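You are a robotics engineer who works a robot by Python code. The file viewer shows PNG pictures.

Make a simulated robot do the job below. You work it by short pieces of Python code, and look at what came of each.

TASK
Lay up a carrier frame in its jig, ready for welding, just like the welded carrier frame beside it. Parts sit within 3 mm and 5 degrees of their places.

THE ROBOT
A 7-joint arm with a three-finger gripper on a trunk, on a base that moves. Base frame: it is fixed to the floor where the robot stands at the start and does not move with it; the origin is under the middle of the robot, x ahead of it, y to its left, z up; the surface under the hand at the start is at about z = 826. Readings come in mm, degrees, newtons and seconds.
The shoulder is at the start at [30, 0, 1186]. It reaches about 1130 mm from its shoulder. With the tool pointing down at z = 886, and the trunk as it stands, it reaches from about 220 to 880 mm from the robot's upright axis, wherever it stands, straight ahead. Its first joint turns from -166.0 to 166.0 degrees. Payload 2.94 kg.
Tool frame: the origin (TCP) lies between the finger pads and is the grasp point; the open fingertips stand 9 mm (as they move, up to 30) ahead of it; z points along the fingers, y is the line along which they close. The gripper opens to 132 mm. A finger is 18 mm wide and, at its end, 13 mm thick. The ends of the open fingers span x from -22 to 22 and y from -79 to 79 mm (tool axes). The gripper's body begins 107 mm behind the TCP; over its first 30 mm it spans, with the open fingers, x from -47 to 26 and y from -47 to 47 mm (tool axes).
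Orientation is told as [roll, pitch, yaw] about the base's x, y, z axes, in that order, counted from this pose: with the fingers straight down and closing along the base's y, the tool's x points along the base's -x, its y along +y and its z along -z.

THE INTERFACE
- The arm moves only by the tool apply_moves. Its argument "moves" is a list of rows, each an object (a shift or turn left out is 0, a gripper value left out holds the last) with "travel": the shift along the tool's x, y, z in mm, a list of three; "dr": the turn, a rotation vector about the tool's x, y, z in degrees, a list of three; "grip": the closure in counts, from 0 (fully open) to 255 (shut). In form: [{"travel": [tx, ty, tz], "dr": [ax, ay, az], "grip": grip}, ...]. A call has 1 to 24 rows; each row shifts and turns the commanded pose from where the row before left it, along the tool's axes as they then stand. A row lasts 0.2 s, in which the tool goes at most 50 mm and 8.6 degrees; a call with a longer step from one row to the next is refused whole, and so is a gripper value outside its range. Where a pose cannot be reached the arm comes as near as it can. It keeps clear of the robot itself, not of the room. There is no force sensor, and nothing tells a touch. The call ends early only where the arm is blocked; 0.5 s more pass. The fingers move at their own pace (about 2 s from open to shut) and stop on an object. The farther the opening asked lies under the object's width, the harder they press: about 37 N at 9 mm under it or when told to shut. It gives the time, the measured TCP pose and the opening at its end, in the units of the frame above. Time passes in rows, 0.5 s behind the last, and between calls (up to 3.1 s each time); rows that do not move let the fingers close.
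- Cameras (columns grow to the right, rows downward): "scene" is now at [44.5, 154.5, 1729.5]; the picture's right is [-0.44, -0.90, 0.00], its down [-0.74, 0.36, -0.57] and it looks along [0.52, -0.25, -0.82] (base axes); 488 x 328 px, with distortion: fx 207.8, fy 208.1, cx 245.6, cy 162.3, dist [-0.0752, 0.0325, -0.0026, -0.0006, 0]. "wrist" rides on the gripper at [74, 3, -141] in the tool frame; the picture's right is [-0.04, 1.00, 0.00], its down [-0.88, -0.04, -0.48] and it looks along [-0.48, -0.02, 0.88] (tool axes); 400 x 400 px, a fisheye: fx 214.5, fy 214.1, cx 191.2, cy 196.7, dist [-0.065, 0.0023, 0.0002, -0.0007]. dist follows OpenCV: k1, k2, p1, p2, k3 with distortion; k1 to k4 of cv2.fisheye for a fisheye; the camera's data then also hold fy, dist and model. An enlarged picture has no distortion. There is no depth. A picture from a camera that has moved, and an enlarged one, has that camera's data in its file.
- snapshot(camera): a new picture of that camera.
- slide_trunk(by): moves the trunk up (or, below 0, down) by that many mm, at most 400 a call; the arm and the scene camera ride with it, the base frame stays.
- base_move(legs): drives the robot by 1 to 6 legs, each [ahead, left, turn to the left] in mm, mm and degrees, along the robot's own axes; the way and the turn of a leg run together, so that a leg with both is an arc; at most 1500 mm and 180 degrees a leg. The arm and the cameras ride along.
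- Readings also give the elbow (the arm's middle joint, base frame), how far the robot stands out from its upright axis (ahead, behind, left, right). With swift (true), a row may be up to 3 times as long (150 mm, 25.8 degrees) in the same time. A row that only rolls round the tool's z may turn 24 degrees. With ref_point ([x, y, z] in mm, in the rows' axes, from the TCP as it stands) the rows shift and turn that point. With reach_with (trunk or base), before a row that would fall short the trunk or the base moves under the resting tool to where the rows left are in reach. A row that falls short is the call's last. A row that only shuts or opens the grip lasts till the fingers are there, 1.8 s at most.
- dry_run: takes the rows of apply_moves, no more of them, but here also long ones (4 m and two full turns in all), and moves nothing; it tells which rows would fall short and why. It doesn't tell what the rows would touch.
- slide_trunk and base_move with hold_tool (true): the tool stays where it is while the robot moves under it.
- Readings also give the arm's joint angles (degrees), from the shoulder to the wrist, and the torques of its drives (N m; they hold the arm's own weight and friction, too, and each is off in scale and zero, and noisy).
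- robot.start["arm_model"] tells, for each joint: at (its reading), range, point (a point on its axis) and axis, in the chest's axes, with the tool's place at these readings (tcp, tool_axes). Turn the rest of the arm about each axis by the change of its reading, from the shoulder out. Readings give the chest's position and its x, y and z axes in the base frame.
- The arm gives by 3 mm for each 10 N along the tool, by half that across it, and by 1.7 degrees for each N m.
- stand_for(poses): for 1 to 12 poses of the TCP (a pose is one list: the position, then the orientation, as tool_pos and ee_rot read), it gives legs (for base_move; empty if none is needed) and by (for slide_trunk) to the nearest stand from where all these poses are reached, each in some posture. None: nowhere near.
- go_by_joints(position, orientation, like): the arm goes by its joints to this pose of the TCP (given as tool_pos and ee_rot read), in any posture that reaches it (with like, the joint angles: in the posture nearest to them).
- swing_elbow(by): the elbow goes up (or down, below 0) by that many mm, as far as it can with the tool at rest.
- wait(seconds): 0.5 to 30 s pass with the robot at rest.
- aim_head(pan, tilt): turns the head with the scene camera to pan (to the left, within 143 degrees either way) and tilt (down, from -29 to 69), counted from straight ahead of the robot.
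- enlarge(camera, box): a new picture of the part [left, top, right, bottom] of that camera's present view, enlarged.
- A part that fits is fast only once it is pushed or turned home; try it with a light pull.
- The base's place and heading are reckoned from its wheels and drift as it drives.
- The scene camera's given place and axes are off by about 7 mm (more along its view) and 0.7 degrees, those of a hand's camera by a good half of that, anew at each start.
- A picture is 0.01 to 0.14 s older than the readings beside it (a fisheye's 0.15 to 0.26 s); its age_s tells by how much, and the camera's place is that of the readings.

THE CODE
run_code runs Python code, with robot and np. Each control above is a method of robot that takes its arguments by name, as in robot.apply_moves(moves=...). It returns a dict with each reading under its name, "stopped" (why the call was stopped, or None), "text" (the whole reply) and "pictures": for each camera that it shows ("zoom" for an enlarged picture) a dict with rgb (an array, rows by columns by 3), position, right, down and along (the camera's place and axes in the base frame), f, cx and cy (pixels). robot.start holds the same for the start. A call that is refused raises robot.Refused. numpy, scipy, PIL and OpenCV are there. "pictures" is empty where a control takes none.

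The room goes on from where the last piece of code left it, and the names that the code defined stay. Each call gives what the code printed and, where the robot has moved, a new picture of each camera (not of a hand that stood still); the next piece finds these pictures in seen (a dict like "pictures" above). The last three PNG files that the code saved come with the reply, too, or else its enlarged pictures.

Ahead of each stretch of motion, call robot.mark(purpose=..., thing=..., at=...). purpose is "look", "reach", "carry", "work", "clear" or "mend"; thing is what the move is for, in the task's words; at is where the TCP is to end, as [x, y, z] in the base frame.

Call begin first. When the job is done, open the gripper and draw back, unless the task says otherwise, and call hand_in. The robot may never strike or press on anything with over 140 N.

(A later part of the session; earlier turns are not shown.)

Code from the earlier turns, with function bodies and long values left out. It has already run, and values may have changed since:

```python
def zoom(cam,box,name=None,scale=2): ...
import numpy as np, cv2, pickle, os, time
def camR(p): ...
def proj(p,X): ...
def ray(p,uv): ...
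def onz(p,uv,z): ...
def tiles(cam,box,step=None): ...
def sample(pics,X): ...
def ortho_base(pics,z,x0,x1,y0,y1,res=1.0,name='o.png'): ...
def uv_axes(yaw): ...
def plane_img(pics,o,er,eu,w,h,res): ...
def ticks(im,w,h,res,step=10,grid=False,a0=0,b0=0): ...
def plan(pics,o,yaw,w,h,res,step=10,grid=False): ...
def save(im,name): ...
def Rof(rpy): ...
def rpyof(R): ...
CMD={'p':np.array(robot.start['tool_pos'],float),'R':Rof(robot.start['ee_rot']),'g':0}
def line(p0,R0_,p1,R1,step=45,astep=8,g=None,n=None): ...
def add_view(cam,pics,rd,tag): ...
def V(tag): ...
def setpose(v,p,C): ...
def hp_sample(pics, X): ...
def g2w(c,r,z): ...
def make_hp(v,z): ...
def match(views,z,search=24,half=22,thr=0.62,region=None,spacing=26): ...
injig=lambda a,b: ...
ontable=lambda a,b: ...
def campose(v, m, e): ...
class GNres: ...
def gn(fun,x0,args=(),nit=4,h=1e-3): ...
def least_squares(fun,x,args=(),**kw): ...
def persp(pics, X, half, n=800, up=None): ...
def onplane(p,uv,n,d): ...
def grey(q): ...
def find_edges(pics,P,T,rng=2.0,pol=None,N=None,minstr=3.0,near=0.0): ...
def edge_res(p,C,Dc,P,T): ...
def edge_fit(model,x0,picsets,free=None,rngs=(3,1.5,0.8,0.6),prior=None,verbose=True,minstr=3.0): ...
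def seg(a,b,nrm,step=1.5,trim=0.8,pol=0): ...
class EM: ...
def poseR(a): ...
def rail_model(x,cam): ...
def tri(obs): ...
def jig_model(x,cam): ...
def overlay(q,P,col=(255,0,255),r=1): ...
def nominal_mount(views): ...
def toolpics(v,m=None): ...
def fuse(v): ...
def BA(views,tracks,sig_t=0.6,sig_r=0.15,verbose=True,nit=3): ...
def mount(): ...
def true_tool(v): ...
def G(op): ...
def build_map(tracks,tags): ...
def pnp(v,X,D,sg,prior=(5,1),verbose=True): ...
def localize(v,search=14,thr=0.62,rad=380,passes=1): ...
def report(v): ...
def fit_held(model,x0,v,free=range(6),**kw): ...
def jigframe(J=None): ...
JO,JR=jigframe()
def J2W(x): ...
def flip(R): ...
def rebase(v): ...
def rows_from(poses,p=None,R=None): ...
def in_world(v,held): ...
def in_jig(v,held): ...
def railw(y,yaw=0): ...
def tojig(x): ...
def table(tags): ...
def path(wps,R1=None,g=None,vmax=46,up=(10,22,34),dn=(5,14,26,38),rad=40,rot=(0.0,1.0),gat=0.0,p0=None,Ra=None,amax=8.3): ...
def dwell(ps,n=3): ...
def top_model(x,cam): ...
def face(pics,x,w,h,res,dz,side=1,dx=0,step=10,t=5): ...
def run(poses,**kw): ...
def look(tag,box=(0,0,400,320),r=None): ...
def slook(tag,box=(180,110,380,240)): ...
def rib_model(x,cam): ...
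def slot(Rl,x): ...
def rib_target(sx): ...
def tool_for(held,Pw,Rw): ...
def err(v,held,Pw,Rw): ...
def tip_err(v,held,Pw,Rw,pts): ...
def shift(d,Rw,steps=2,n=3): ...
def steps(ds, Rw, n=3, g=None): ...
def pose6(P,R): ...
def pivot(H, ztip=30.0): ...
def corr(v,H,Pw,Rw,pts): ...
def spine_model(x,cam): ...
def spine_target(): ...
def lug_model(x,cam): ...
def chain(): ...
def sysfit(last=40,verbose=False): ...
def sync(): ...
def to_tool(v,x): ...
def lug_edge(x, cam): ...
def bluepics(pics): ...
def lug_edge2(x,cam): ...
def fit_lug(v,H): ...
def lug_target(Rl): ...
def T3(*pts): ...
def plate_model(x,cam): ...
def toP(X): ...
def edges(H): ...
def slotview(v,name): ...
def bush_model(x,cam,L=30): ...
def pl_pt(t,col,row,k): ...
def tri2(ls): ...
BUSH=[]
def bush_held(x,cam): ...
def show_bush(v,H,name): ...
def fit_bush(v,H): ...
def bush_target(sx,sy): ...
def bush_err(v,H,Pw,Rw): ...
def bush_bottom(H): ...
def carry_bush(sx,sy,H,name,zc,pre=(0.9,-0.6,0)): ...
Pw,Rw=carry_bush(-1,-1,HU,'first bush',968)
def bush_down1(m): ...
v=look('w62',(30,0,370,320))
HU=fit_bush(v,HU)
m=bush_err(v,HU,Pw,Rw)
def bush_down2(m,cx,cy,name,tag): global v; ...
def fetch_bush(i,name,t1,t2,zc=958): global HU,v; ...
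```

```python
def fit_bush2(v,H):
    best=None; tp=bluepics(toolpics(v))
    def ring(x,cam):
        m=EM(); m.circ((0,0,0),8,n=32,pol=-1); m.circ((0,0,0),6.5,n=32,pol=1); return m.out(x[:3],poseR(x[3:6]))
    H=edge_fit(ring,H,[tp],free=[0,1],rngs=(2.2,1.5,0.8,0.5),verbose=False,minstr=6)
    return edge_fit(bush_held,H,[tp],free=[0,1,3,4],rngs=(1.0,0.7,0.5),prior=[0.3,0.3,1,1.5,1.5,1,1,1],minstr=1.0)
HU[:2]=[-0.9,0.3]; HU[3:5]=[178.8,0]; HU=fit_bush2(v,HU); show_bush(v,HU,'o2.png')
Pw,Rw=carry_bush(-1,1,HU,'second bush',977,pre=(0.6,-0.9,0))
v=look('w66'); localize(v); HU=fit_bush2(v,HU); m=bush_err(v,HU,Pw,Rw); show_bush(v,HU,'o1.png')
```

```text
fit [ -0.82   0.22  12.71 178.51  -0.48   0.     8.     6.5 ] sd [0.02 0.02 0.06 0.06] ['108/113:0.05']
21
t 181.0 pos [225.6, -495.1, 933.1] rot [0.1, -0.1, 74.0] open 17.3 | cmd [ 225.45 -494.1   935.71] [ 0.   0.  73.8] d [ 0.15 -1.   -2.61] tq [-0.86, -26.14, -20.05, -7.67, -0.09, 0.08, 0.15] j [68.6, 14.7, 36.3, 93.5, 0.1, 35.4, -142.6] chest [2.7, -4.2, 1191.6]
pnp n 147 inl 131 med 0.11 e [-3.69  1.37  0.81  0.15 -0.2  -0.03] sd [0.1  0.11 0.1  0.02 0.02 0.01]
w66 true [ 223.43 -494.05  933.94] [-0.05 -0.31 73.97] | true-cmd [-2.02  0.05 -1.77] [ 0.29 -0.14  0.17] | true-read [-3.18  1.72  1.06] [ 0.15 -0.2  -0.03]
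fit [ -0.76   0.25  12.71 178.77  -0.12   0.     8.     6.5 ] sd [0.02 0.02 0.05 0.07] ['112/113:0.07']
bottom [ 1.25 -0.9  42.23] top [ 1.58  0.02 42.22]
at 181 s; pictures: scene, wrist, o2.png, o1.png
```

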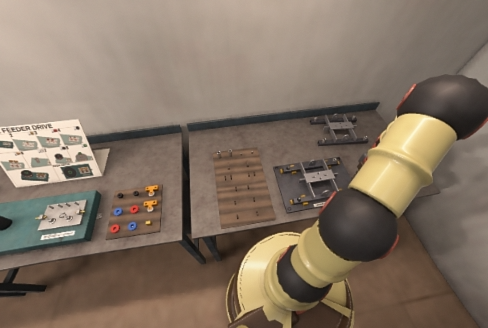

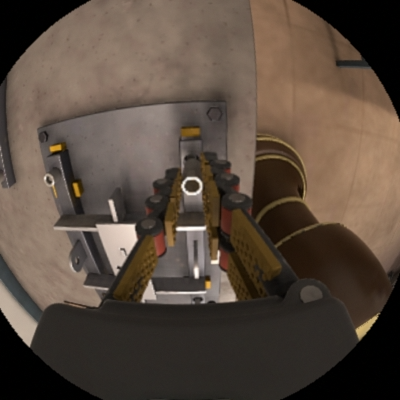

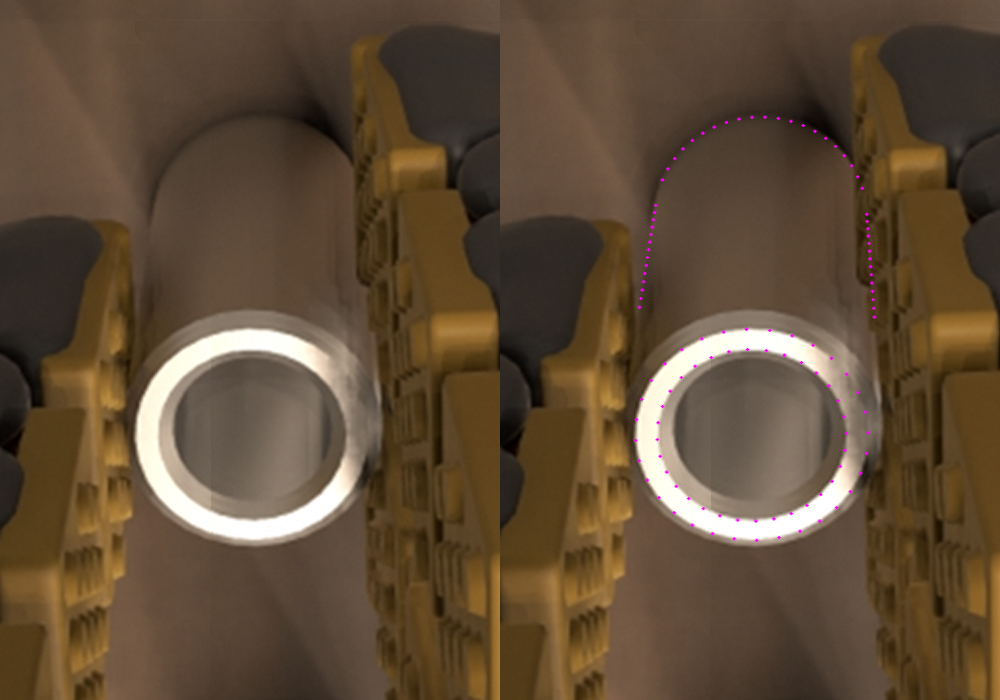

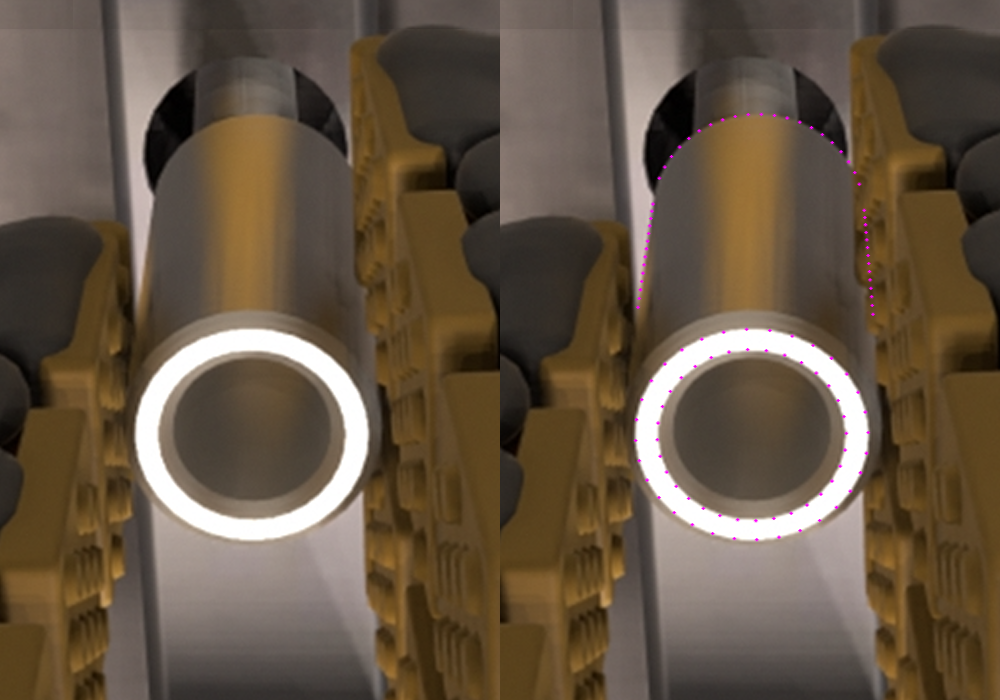

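```python
s=slook('s66',(255,105,380,220))
bush_down1(np.array([1.25,-0.3,m[2]]))
v=look('w67',(30,0,370,320)); localize(v); HU=fit_bush2(v,HU); m=bush_err(v,HU,Pw,Rw); show_bush(v,HU,'o1.png')
save(persp(s['pics'],[450,-560,850],330,1100,up=[0,0,1])['rgb'],'o2.png')
```

```text
pnp n 369 inl 367 med 0.17 e [ 0.21 -0.1   0.22 -0.    0.02 -0.01] sd [0.38 0.34 0.45 0.02 0.02 0.01]
t 182.6 pos [227.6, -495.3, 912.1] rot [0.4, 0.0, 74.0] open 17.3 | cmd [ 226.29 -493.35  913.48] [ 0.   0.  73.8] d [ 1.31 -1.95 -1.38] tq [-1.46, -26.45, -19.67, -6.79, 0.51, 0.12, 0.13] j [68.2, 16.3, 37.3, 93.0, -0.3, 33.3, -141.9] chest [2.5, -4.6, 1191.6]
pnp n 120 inl 108 med 0.09 e [-3.15  2.89  0.76  0.05 -0.26 -0.07] sd [0.11 0.13 0.12 0.03 0.03 0.01]
w67 true [ 225.29 -492.37  913.1 ] [ 0.08 -0.18 73.97] | true-cmd [-1.    0.99 -0.38] [0.2  0.03 0.17] | true-read [-2.41  2.99  0.92] [ 0.05 -0.26 -0.07]
fit [ -0.87   0.3   12.71 179.1    0.98   0.     8.     6.5 ] sd [0.02 0.02 0.06 0.06] ['105/113:0.04']
bottom [-0.    0.5  21.39] top [-0.63  1.26 21.38]
at 183 s; pictures: scene, wrist, o1.png, o2.png
```

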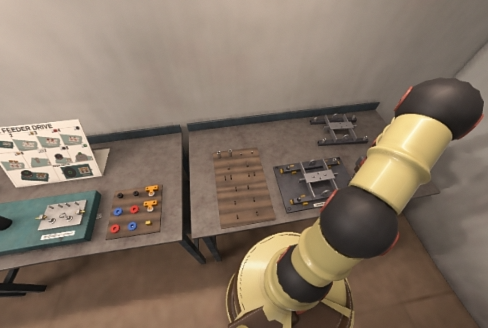

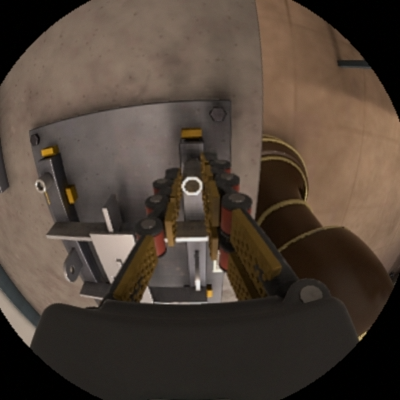

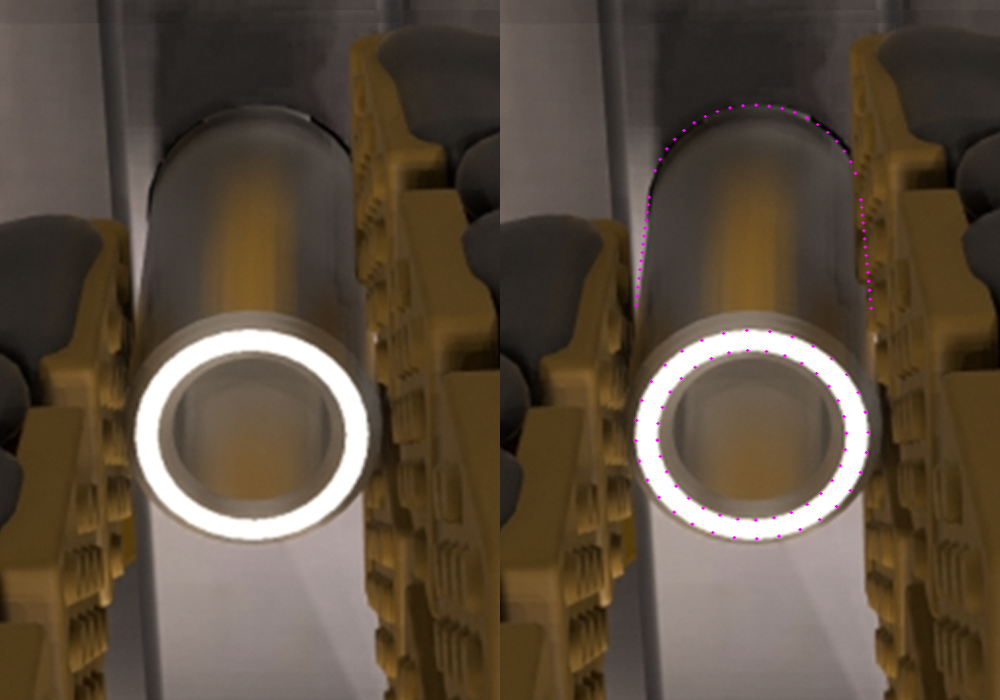

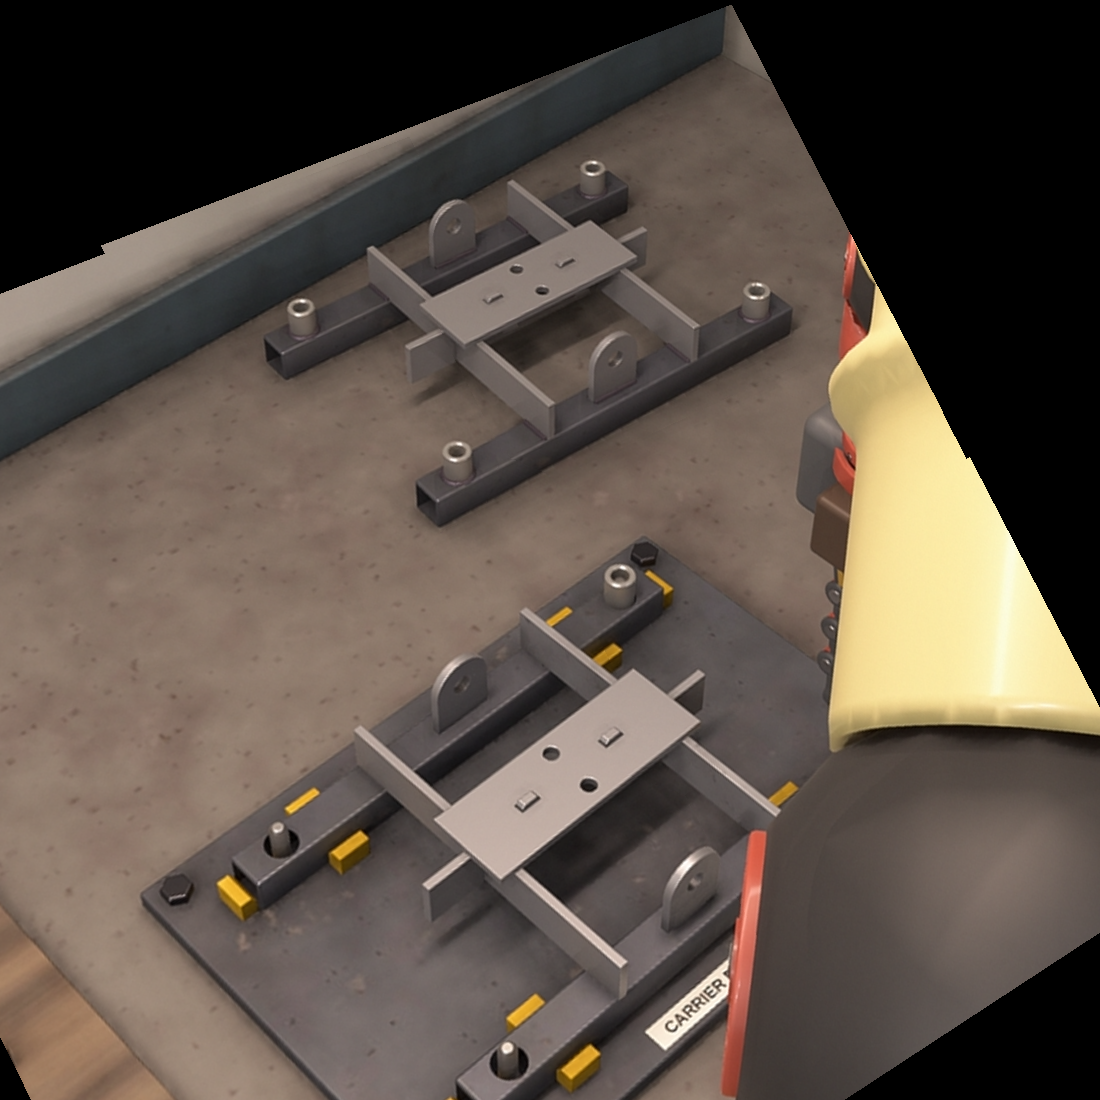

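```python
bush_down2(np.array([0,0,20.9]),0.8,-1.1,'second bush','w68')
```

```text
t 184.1 pos [226.2, -495.9, 891.2] rot [0.4, -0.2, 74.0] open 17.3 | cmd [ 225.01 -493.82  892.18] [ 0.   0.  73.8] d [ 1.19 -2.08 -0.98] tq [-1.52, -27.18, -20.79, -8.01, 0.33, -0.86, 0.17] j [68.4, 18.5, 38.2, 92.0, -0.1, 31.6, -142.3] chest [2.3, -4.0, 1191.6]
t 185.5 pos [227.0, -495.5, 890.9] rot [0.0, -0.2, 74.0] open 40.0 | cmd [ 225.01 -493.82  892.18] [ 0.   0.  73.8] d [ 1.99 -1.68 -1.28] tq [0.1, -27.28, -19.43, -6.45, 0.02, 0.0, 0.12] j [68.5, 18.3, 38.3, 92.2, 0.5, 31.1, -142.9] chest [2.9, -4.4, 1191.6]
pnp n 104 inl 94 med 0.12 e [-2.56  2.57  0.57  0.08 -0.26 -0.03] sd [0.09 0.13 0.12 0.03 0.03 0.01]
w68 true [ 225.47 -493.21  891.2 ] [-0.31 -0.36 73.97] | true-cmd [ 0.46  0.61 -0.98] [ 0.26 -0.4   0.17] | true-read [-1.87  2.76  0.77] [ 0.08 -0.26 -0.03]
fit [ 223.95 -491.86  879.01    0.      0.      0.  ] sd [0.02 0.02] ['64/64:0.05']
top, if at nominal height [-125.21   87.26   45.  ]
at 186 s; pictures: scene, wrist, o1.png
```

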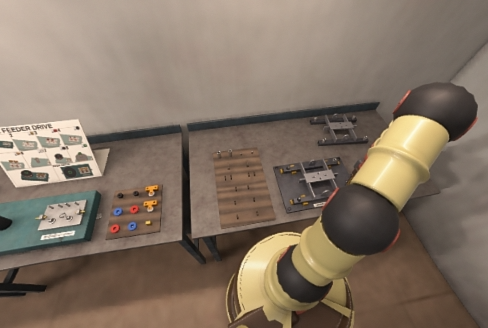

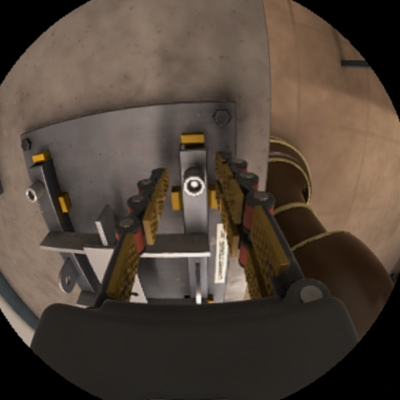

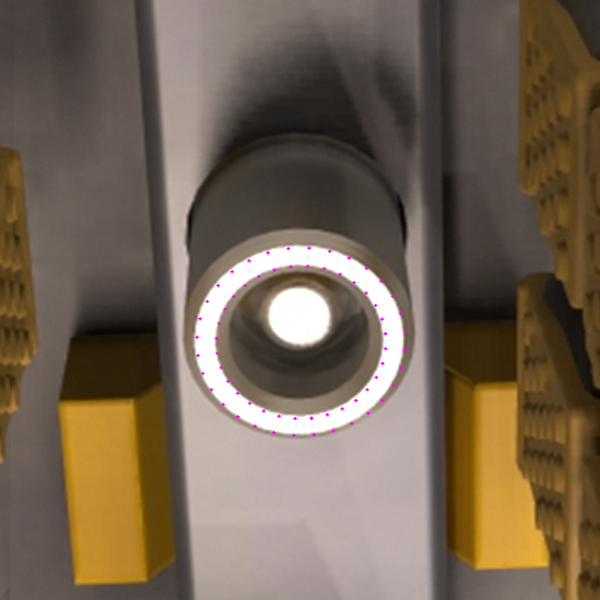

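```python
def fetch_bush(i,name,t1,t2,zc=960):
    global v,HU
    sync(); Rg=Rof([0,0,73.8])
    tgt=BUSH[i][:3]+[0,0,13.7]-np.array([-0.96,0.28,0])*0.47+np.array([0.2,0,0])
    robot.mark(purpose='reach',thing=name,at=[float(a) for a in tgt])
    a=CMD['p'].copy(); a[2]=zc; b=tgt.copy(); b[2]=zc-4
    run(dwell(path([a,b,tgt+[0,0,29]],Rg,rad=[30,30],dn=(4,10,20,34)),2))
    v=look(t1,(30,0,400,320)); localize(v); d=true_tool(v)[0]-CMD['p']
    if np.abs(d).max()>3.5: print('off',d); return False
    tgt=tgt-np.array([0.6*d[0]+0.2,0.1*d[1],0])
    r=run(path([tgt],Rg,up=(10,),dn=(5,10),vmax=14)+[(tgt,Rg,255)]*3)
    v=look(t2,(30,0,400,320)); localize(v)
    HU=to_tool(v,np.r_[BUSH[i][:3]+[0,0,0.2],0,0,73.9+180,8,6.5]); print(HU); HU[3:6]=[180-(HU[1]-0.5)*0.9,0,0]; HU[1]=0.5
    HU=fit_bush2(v,HU); show_bush(v,HU,'o1.png'); return True
fetch_bush(1,'third bush','w69','w70')
```

```text
t 191.0 pos [685.0, -80.3, 915.5] rot [0.1, -0.1, 73.9] open 40.0 | cmd [684.95 -78.8  915.31] [ 0.  -0.  73.8] d [ 0.05 -1.5   0.19] tq [0.02, -33.81, -21.72, -7.99, 0.18, 0.11, 0.11] j [7.1, 31.8, 29.5, 74.1, 0.3, 44.3, -81.3] chest [6.7, 1.0, 1191.1]
pnp n 138 inl 123 med 0.16 e [-0.51  2.14 -0.08  0.04 -0.22 -0.  ] sd [0.09 0.09 0.05 0.02 0.02 0.01]
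w69 true [685.41 -78.72 915.6 ] [-0.11 -0.24 73.91] | true-cmd [0.46 0.08 0.28] [ 0.2  -0.18  0.11] | true-read [0.03 2.23 0.05] [ 0.04 -0.22 -0.  ]
t 193.6 pos [684.8, -80.7, 886.1] rot [0.2, -0.1, 73.9] open 17.1 | cmd [684.47 -78.81 886.31] [ 0.   0.  73.8] d [ 0.33 -1.89 -0.21] tq [-0.43, -33.63, -22.48, -8.65, 0.08, 0.14, 0.18] j [7.1, 34.1, 30.3, 73.2, 0.2, 42.2, -81.2] chest [6.9, 1.0, 1191.1]
pnp n 123 inl 111 med 0.18 e [-1.54  0.8   0.04  0.06 -0.16 -0.04] sd [0.1  0.1  0.07 0.02 0.02 0.01]
w70 true [684.69 -80.03 886.68] [ 0.04 -0.21 73.91] | true-cmd [ 0.21 -1.23  0.37] [ 0.21 -0.02  0.11] | true-read [-1.1   0.92  0.16] [ 0.06 -0.16 -0.04]
[  -1.15    0.74   13.88 -179.96    0.21    0.01    8.      6.5 ]
fit [ -1.17   0.42  13.88 179.88  -0.35   0.     8.     6.5 ] sd [0.02 0.02 0.06 0.06] ['108/113:0.05']
at 194 s; pictures: scene, wrist, o1.png
```

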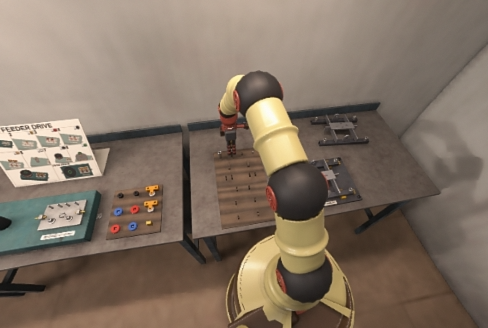

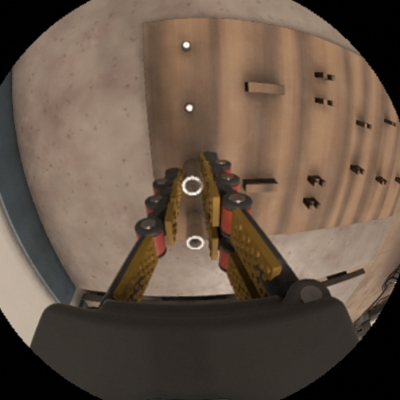

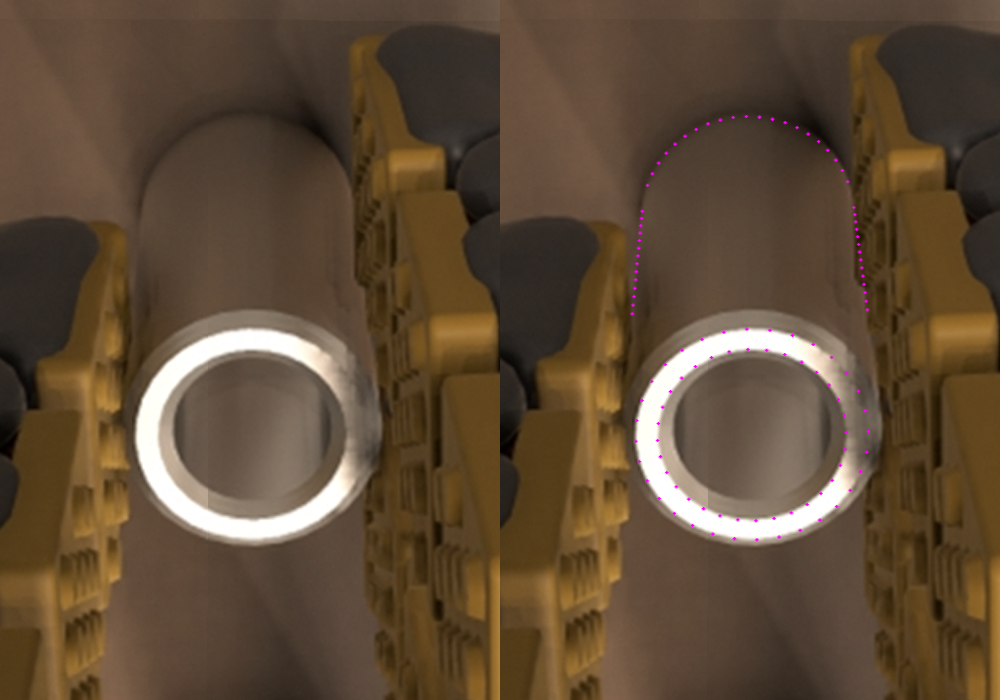

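```python
Pw,Rw=carry_bush(1,1,HU,'third bush',966,pre=(0.6,-0.5,0.5))
v=look('w71'); localize(v); HU=fit_bush2(v,HU); m=bush_err(v,HU,Pw,Rw); show_bush(v,HU,'o1.png')
```

```text
18
t 198.5 pos [294.1, -256.1, 935.9] rot [0.2, -0.1, 73.9] open 17.1 | cmd [ 294.15 -253.48  937.39] [ 0.   0.  73.8] d [-0.05 -2.62 -1.49] tq [-0.34, -16.62, -16.71, -5.44, 0.01, 0.04, 0.1] j [44.3, -4.3, 43.1, 116.4, 0.1, 24.9, -118.3] chest [2.8, -1.5, 1191.0]
pnp n 104 inl 99 med 0.13 e [-1.36  1.32  2.24  0.11 -0.16  0.03] sd [0.14 0.24 0.28 0.04 0.04 0.02]
w71 true [ 294.03 -255.22  937.47] [ 0.08 -0.28 73.94] | true-cmd [-0.12 -1.75  0.08] [0.29 0.   0.14] | true-read [-1.    1.61  2.44] [ 0.11 -0.16  0.03]
fit [ -1.11   0.42  13.88 180.23   0.1    0.     8.     6.5 ] sd [0.02 0.02 0.06 0.07] ['109/113:0.05']
bottom [ 2.15  1.27 44.59] top [ 2.29  1.15 44.59]
at 199 s; pictures: scene, wrist, o1.png
```

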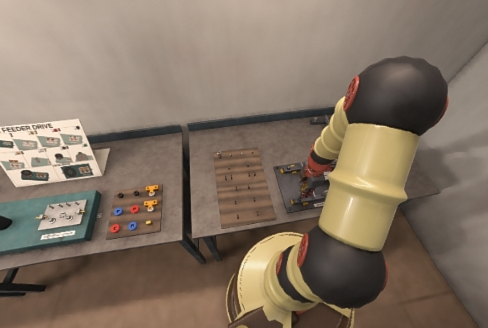

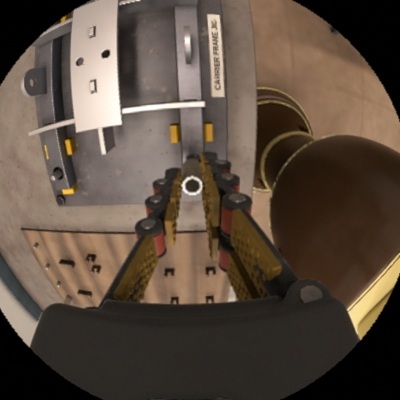

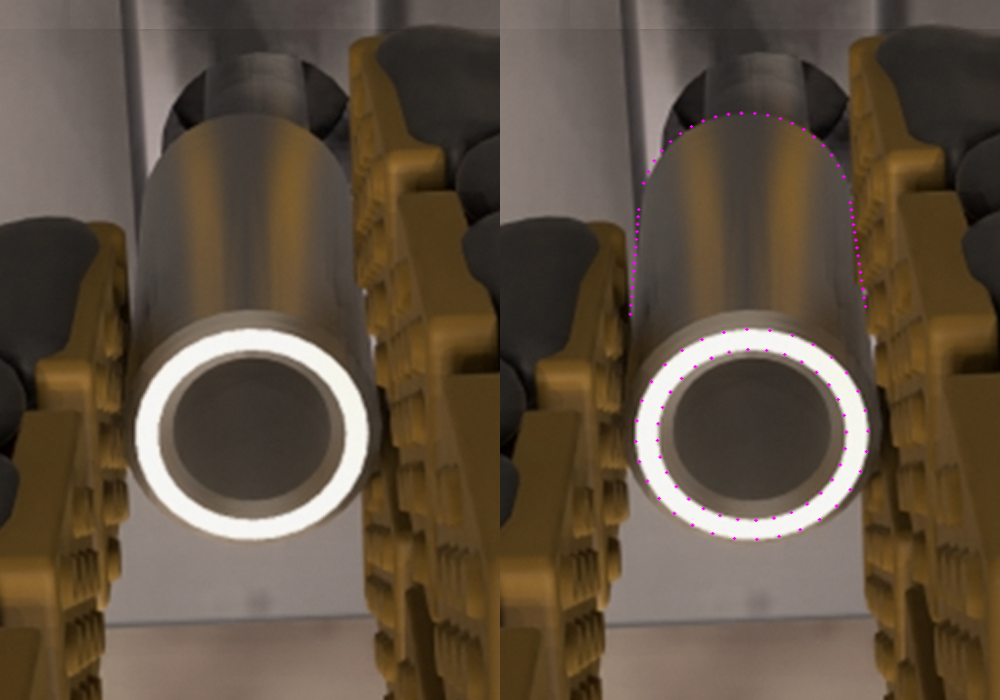

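```python
dz=20-m[2]; c=[-1.2,-0.85]
r=steps([[c[0]*f,c[1]*f,dz*h] for f,h in((0.9,0.12),(1,0.3),(1,0.55),(1,0.75),(1,0.88),(1,1))],Rw,n=2)
v=look('w72',(30,0,370,320)); localize(v); HU=fit_bush2(v,HU); m=bush_err(v,HU,Pw,Rw); show_bush(v,HU,'o1.png')
```

```text
t 200.2 pos [294.5, -254.7, 912.0] rot [0.1, 0.0, 74.0] open 17.1 | cmd [ 293.67 -252.09  912.8 ] [ 0.   0.  73.8] d [ 0.83 -2.61 -0.8 ] tq [-1.29, -18.01, -16.78, -5.44, 0.13, -0.2, 0.18] j [44.0, -2.1, 45.1, 115.4, 0.0, 21.5, -117.9] chest [2.6, -1.7, 1191.0]
pnp n 34 inl 30 med 0.13 e [-1.34  1.34  1.01  0.13 -0.23  0.01] sd [0.19 0.32 0.4  0.06 0.07 0.03]
w72 true [ 294.16 -252.84  912.65] [-0.04 -0.18 74.03] | true-cmd [ 0.49 -0.75 -0.15] [ 0.16 -0.09  0.23] | true-read [-0.77  1.66  1.26] [ 0.13 -0.23  0.01]
fit [ -1.18   0.44  13.88 179.88   0.32   0.     8.     6.5 ] sd [0.02 0.02 0.05 0.08] ['107/113:0.04']
bottom [ 0.04  0.57 19.76] top [-0.08  0.63 19.76]
at 200 s; pictures: scene, wrist, o1.png
```

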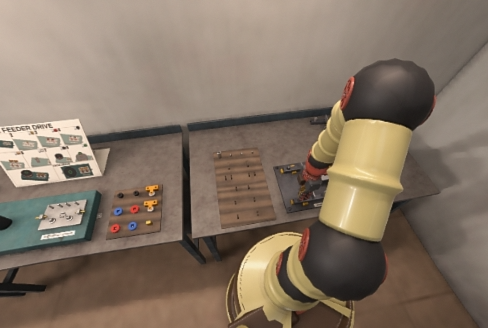

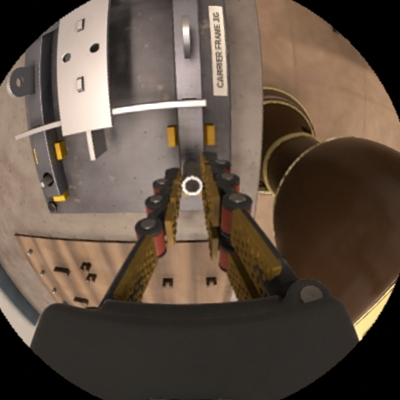

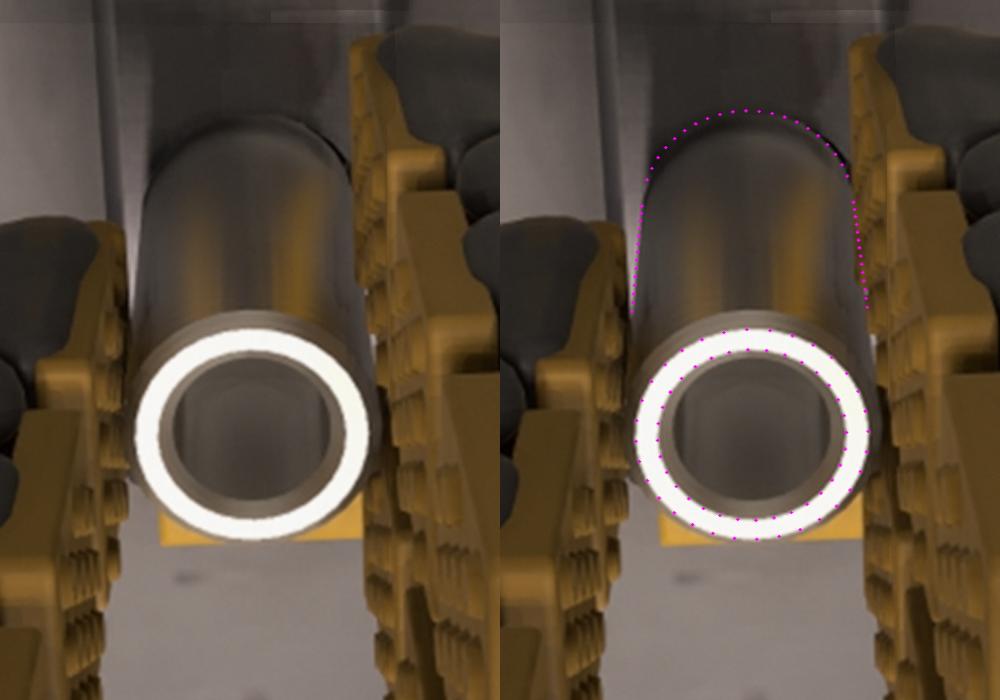

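```python
bush_down2(m,0.4,-0.4,'third bush','w73')
```

```text
t 201.7 pos [293.7, -256.0, 891.9] rot [0.0, -0.1, 74.0] open 17.1 | cmd [ 293.18 -252.36  892.64] [ 0.   0.  73.8] d [ 0.52 -3.64 -0.74] tq [-0.22, -17.83, -16.12, -3.89, 0.01, 0.01, 0.26] j [44.3, -0.1, 46.7, 114.4, 0.5, 18.9, -118.8] chest [2.9, -1.6, 1191.0]
t 203.3 pos [293.7, -256.4, 891.4] rot [0.1, -0.1, 74.0] open 40.1 | cmd [ 293.18 -252.36  892.64] [ 0.   0.  73.8] d [ 0.52 -4.04 -1.24] tq [-0.07, -17.18, -16.49, -4.39, 0.07, 0.08, 0.18] j [44.3, 0.1, 46.7, 114.3, 0.5, 18.9, -118.8] chest [2.9, -1.7, 1191.0]
pnp n 75 inl 71 med 0.14 e [-2.34  2.26  1.46  0.1  -0.23 -0.03] sd [0.13 0.24 0.28 0.04 0.04 0.02]
w73 true [ 292.97 -253.63  892.16] [-0.11 -0.31 74.01] | true-cmd [-0.2  -1.27 -0.48] [ 0.27 -0.19  0.21] | true-read [-1.72  2.5   1.67] [ 0.1  -0.23 -0.03]
fit [ 292.93 -252.15  879.01    0.      0.      0.  ] sd [0.02 0.02] ['64/64:0.04']
top, if at nominal height [124.22  87.73  45.  ]
at 203 s; pictures: scene, wrist, o1.png
```

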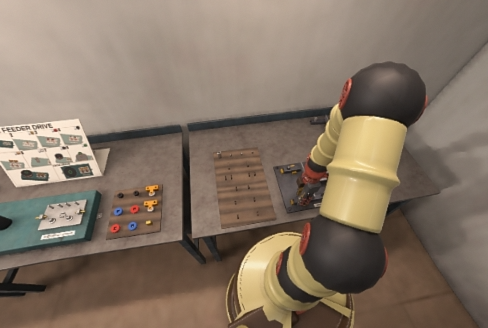

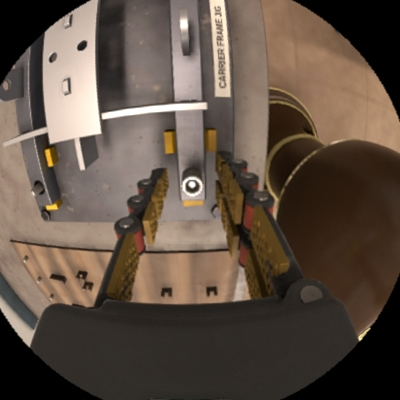

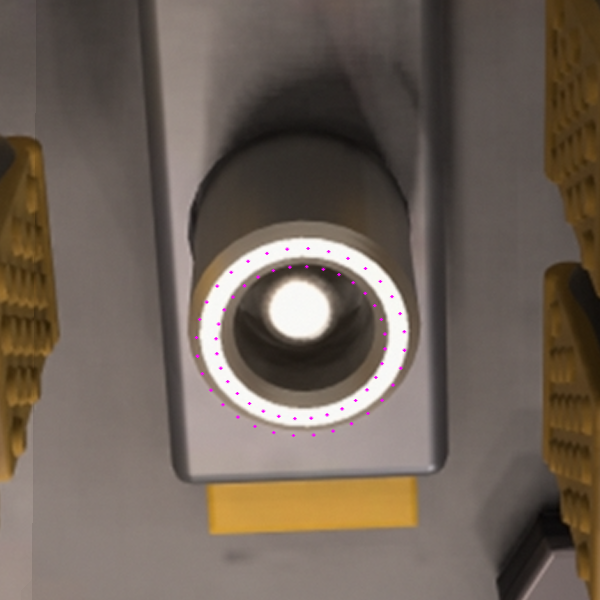

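```python
fetch_bush(0,'fourth bush','w74','w75',zc=952)
```

```text
t 207.7 pos [702.1, -23.2, 915.2] rot [0.0, -0.1, 74.0] open 40.1 | cmd [701.73 -21.21 915.49] [ 0.  -0.  73.8] d [ 0.37 -1.99 -0.29] tq [-0.23, -34.02, -22.86, -9.08, 0.1, 0.2, 0.18] j [2.0, 33.3, 28.9, 71.8, 0.2, 45.6, -76.1] chest [7.0, 1.4, 1190.6]
pnp n 106 inl 93 med 0.14 e [-0.56  1.46  0.9   0.03 -0.2  -0.07] sd [0.14 0.16 0.08 0.03 0.03 0.01]
w74 true [702.12 -21.91 915.99] [-0.14 -0.2  73.96] | true-cmd [ 0.39 -0.71  0.49] [ 0.15 -0.19  0.16] | true-read [0.03 1.52 1.02] [ 0.03 -0.2  -0.07]
t 210.6 pos [701.8, -23.5, 886.5] rot [0.1, 0.0, 74.0] open 17.8 | cmd [701.3  -21.14 886.49] [ 0.   0.  73.8] d [ 0.5  -2.36  0.01] tq [-0.01, -34.88, -22.71, -8.94, 0.1, 0.12, 0.18] j [2.1, 35.5, 29.8, 71.1, 0.1, 43.3, -76.1] chest [7.1, 1.4, 1190.6]
pnp n 107 inl 93 med 0.15 e [-1.51  0.16  0.33  0.08 -0.2  -0.06] sd [0.12 0.14 0.08 0.03 0.02 0.01]
w75 true [701.44 -22.97 886.65] [-0.1  -0.14 73.96] | true-cmd [ 0.14 -1.83  0.16] [ 0.1  -0.14  0.16] | true-read [-0.94  0.34  0.5 ] [ 0.08 -0.2  -0.06]
[ -1.69   0.89  13.66 179.9    0.14   0.06   8.     6.5 ]
fit [ -1.52   0.2   13.66 179.25  -0.73   0.     8.     6.5 ] sd [0.02 0.02 0.08 0.07] ['107/113:0.06']
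at 211 s; pictures: scene, wrist, o1.png
```

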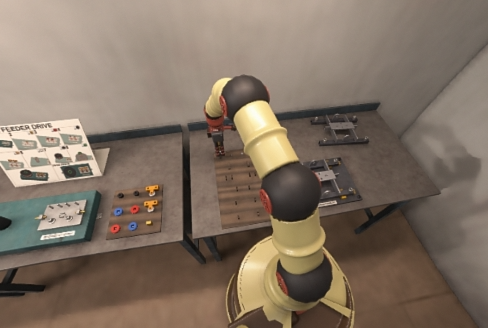

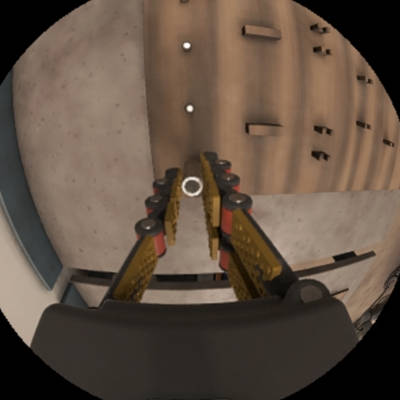

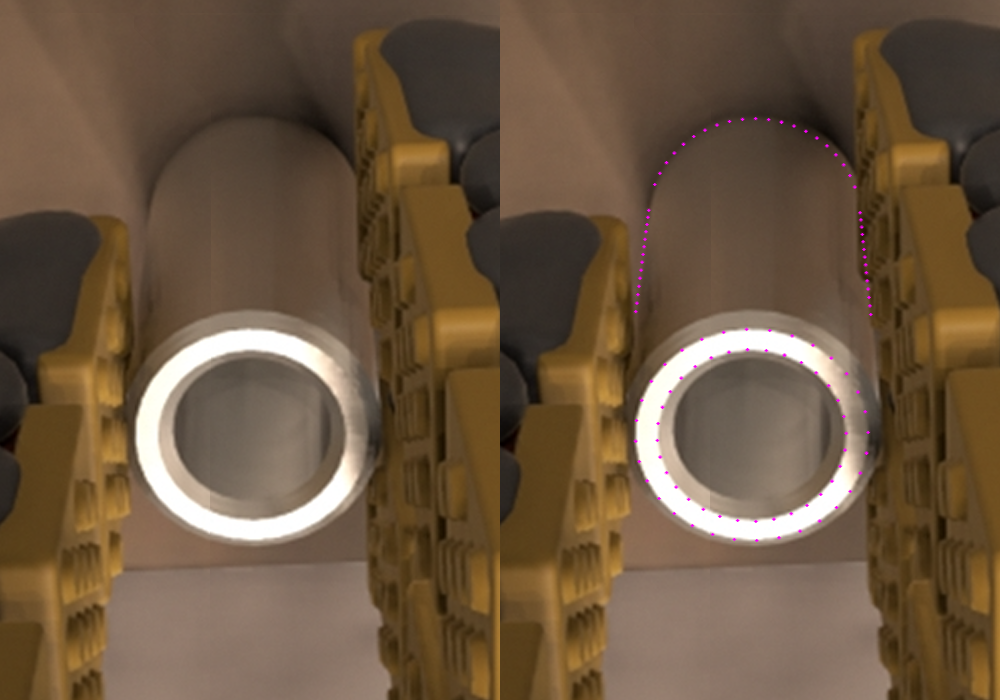

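```python
Pw,Rw=carry_bush(1,-1,HU,'fourth bush',964,pre=(0.5,0,0.5))
v=look('w76'); localize(v); HU=fit_bush2(v,HU); m=bush_err(v,HU,Pw,Rw); show_bush(v,HU,'o1.png')
```

```text
16
t 215.1 pos [461.4, -303.2, 937.5] rot [0.1, -0.1, 74.0] open 17.8 | cmd [ 462.07 -302.34  937.16] [ 0.   0.  73.8] d [-0.67 -0.86  0.34] tq [-0.36, -25.98, -20.11, -6.86, 0.0, -0.01, 0.17] j [35.2, 13.3, 37.0, 94.2, 0.1, 35.4, -109.2] chest [4.9, -1.9, 1190.2]
pnp n 258 inl 255 med 0.1 e [-2.01 -0.2   0.6   0.1  -0.24 -0.06] sd [0.07 0.11 0.07 0.02 0.01 0.01]
w76 true [ 461.26 -303.51  937.87] [-0.1  -0.25 73.98] | true-cmd [-0.81 -1.17  0.71] [ 0.22 -0.17  0.18] | true-read [-1.35  0.03  0.82] [ 0.1  -0.24 -0.06]
fit [ -1.48   0.21  13.66 179.5   -0.28   0.     8.     6.5 ] sd [0.02 0.02 0.07 0.07] ['112/113:0.07']
bottom [ 1.34  0.32 45.21] top [ 1.76  0.63 45.21]
at 215 s; pictures: scene, wrist, o1.png
```

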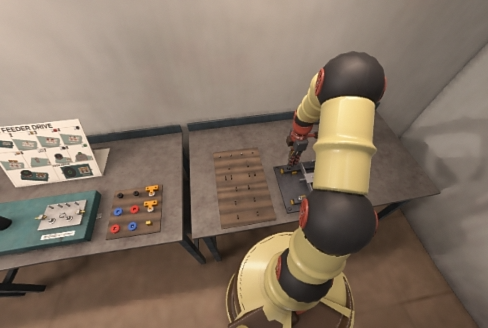

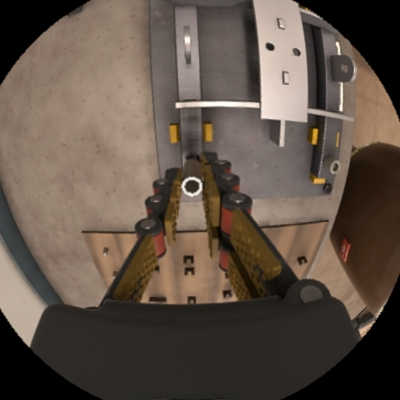

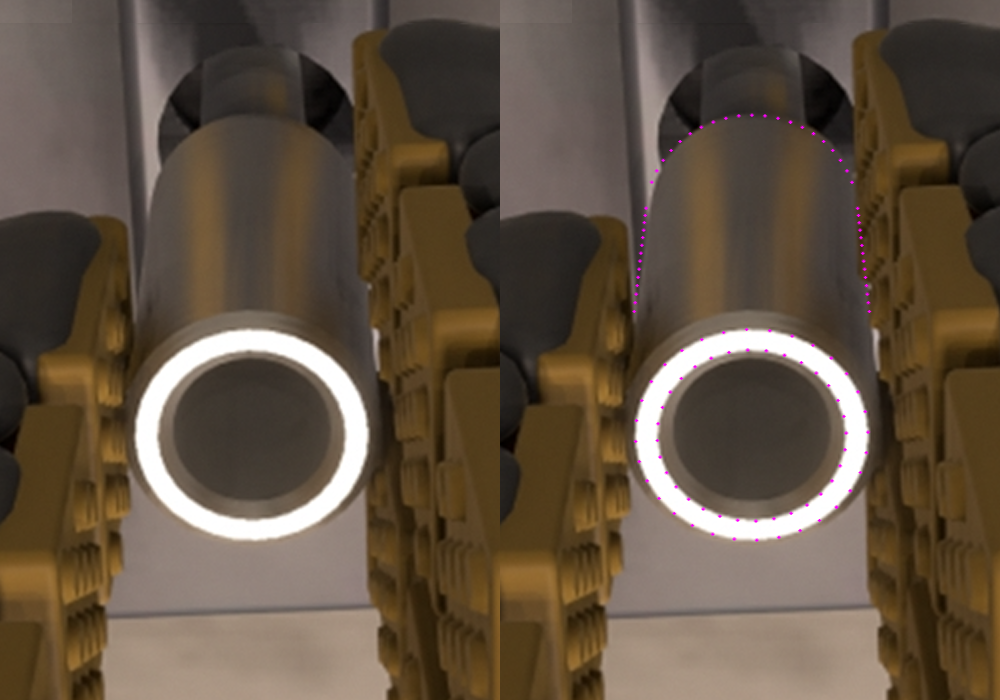

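```python
dz=20.3-m[2]; c=[-0.5,-0.4]
r=steps([[c[0]*f,c[1]*f,dz*h] for f,h in((0.9,0.13),(1,0.32),(1,0.55),(1,0.75),(1,0.88),(1,1))],Rw,n=2)
v=look('w77',(30,0,370,320)); localize(v); HU=fit_bush2(v,HU); m=bush_err(v,HU,Pw,Rw); show_bush(v,HU,'o1.png')
```

```text
t 216.8 pos [462.1, -304.4, 911.8] rot [0.1, -0.1, 74.0] open 17.8 | cmd [ 461.83 -301.75  912.25] [ 0.   0.  73.8] d [ 0.27 -2.65 -0.45] tq [0.05, -26.39, -20.07, -7.25, 0.07, 0.12, 0.14] j [35.2, 15.5, 38.1, 93.3, 0.2, 33.0, -109.4] chest [5.0, -1.9, 1190.2]
pnp n 177 inl 173 med 0.11 e [-1.76  2.68  1.6  -0.02 -0.16 -0.02] sd [0.09 0.13 0.07 0.03 0.02 0.01]
w77 true [ 461.69 -301.92  913.14] [-0.04 -0.19 73.97] | true-cmd [-0.13 -0.17  0.89] [ 0.18 -0.09  0.17] | true-read [-1.36  2.63  1.64] [-0.02 -0.16 -0.02]
fit [ -1.51   0.24  13.66 179.63   0.84   0.     8.     6.5 ] sd [0.02 0.02 0.07 0.08] ['112/113:0.06']
bottom [ 0.61  0.3  20.48] top [ 0.1   0.57 20.47]
at 217 s; pictures: scene, wrist, o1.png
```

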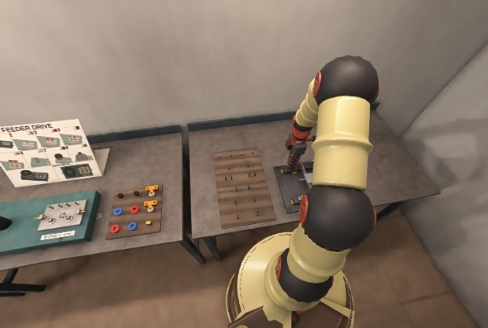

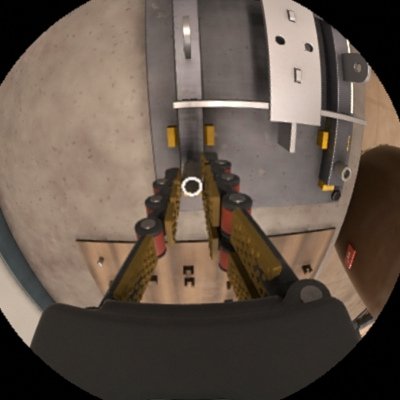

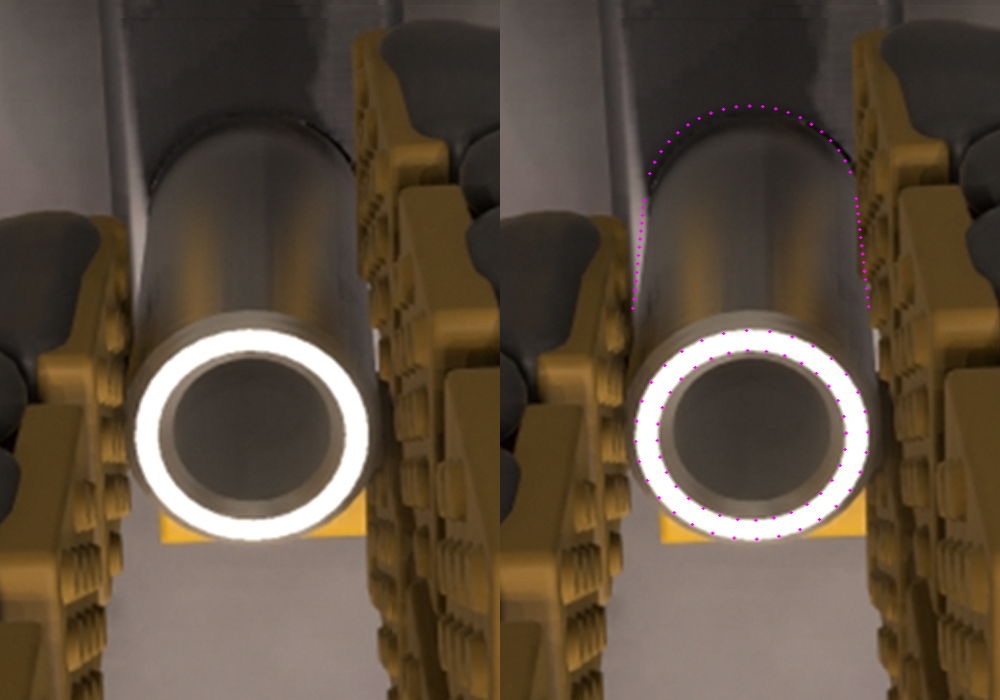

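```python
bush_down2(m,0.0,-0.3,'fourth bush','w78')
```

```text
t 218.3 pos [462.4, -303.2, 892.8] rot [0.2, 0.0, 74.0] open 17.8 | cmd [ 461.54 -301.67  891.37] [ 0.   0.  73.8] d [ 0.86 -1.53  1.43] tq [-1.8, -25.37, -19.74, -6.84, 0.2, -0.17, 0.21] j [35.1, 17.3, 39.0, 92.5, 0.0, 31.1, -109.1] chest [4.5, -1.9, 1190.2]
t 220.1 pos [461.9, -303.4, 891.4] rot [0.2, 0.0, 74.0] open 39.2 | cmd [ 461.54 -301.67  891.37] [ 0.   0.  73.8] d [ 0.36 -1.73  0.03] tq [-0.2, -26.84, -19.65, -6.49, 0.13, 0.14, 0.16] j [35.2, 17.4, 39.0, 92.5, 0.0, 31.1, -109.1] chest [5.1, -1.9, 1190.2]
pnp n 206 inl 202 med 0.11 e [-2.14  1.7  -0.19  0.12 -0.17 -0.06] sd [0.06 0.1  0.07 0.02 0.01 0.01]
w78 true [ 461.5  -301.87  891.18] [ 0.06 -0.19 73.98] | true-cmd [-0.04 -0.2  -0.19] [0.2  0.01 0.18] | true-read [-1.63  1.96  0.02] [ 0.12 -0.17 -0.06]
fit [ 460.94 -300.63  879.01    0.      0.      0.  ] sd [0.02 0.02] ['64/64:0.04']
top, if at nominal height [124.43 -87.14  45.  ]
at 220 s; pictures: scene, wrist, o1.png
```

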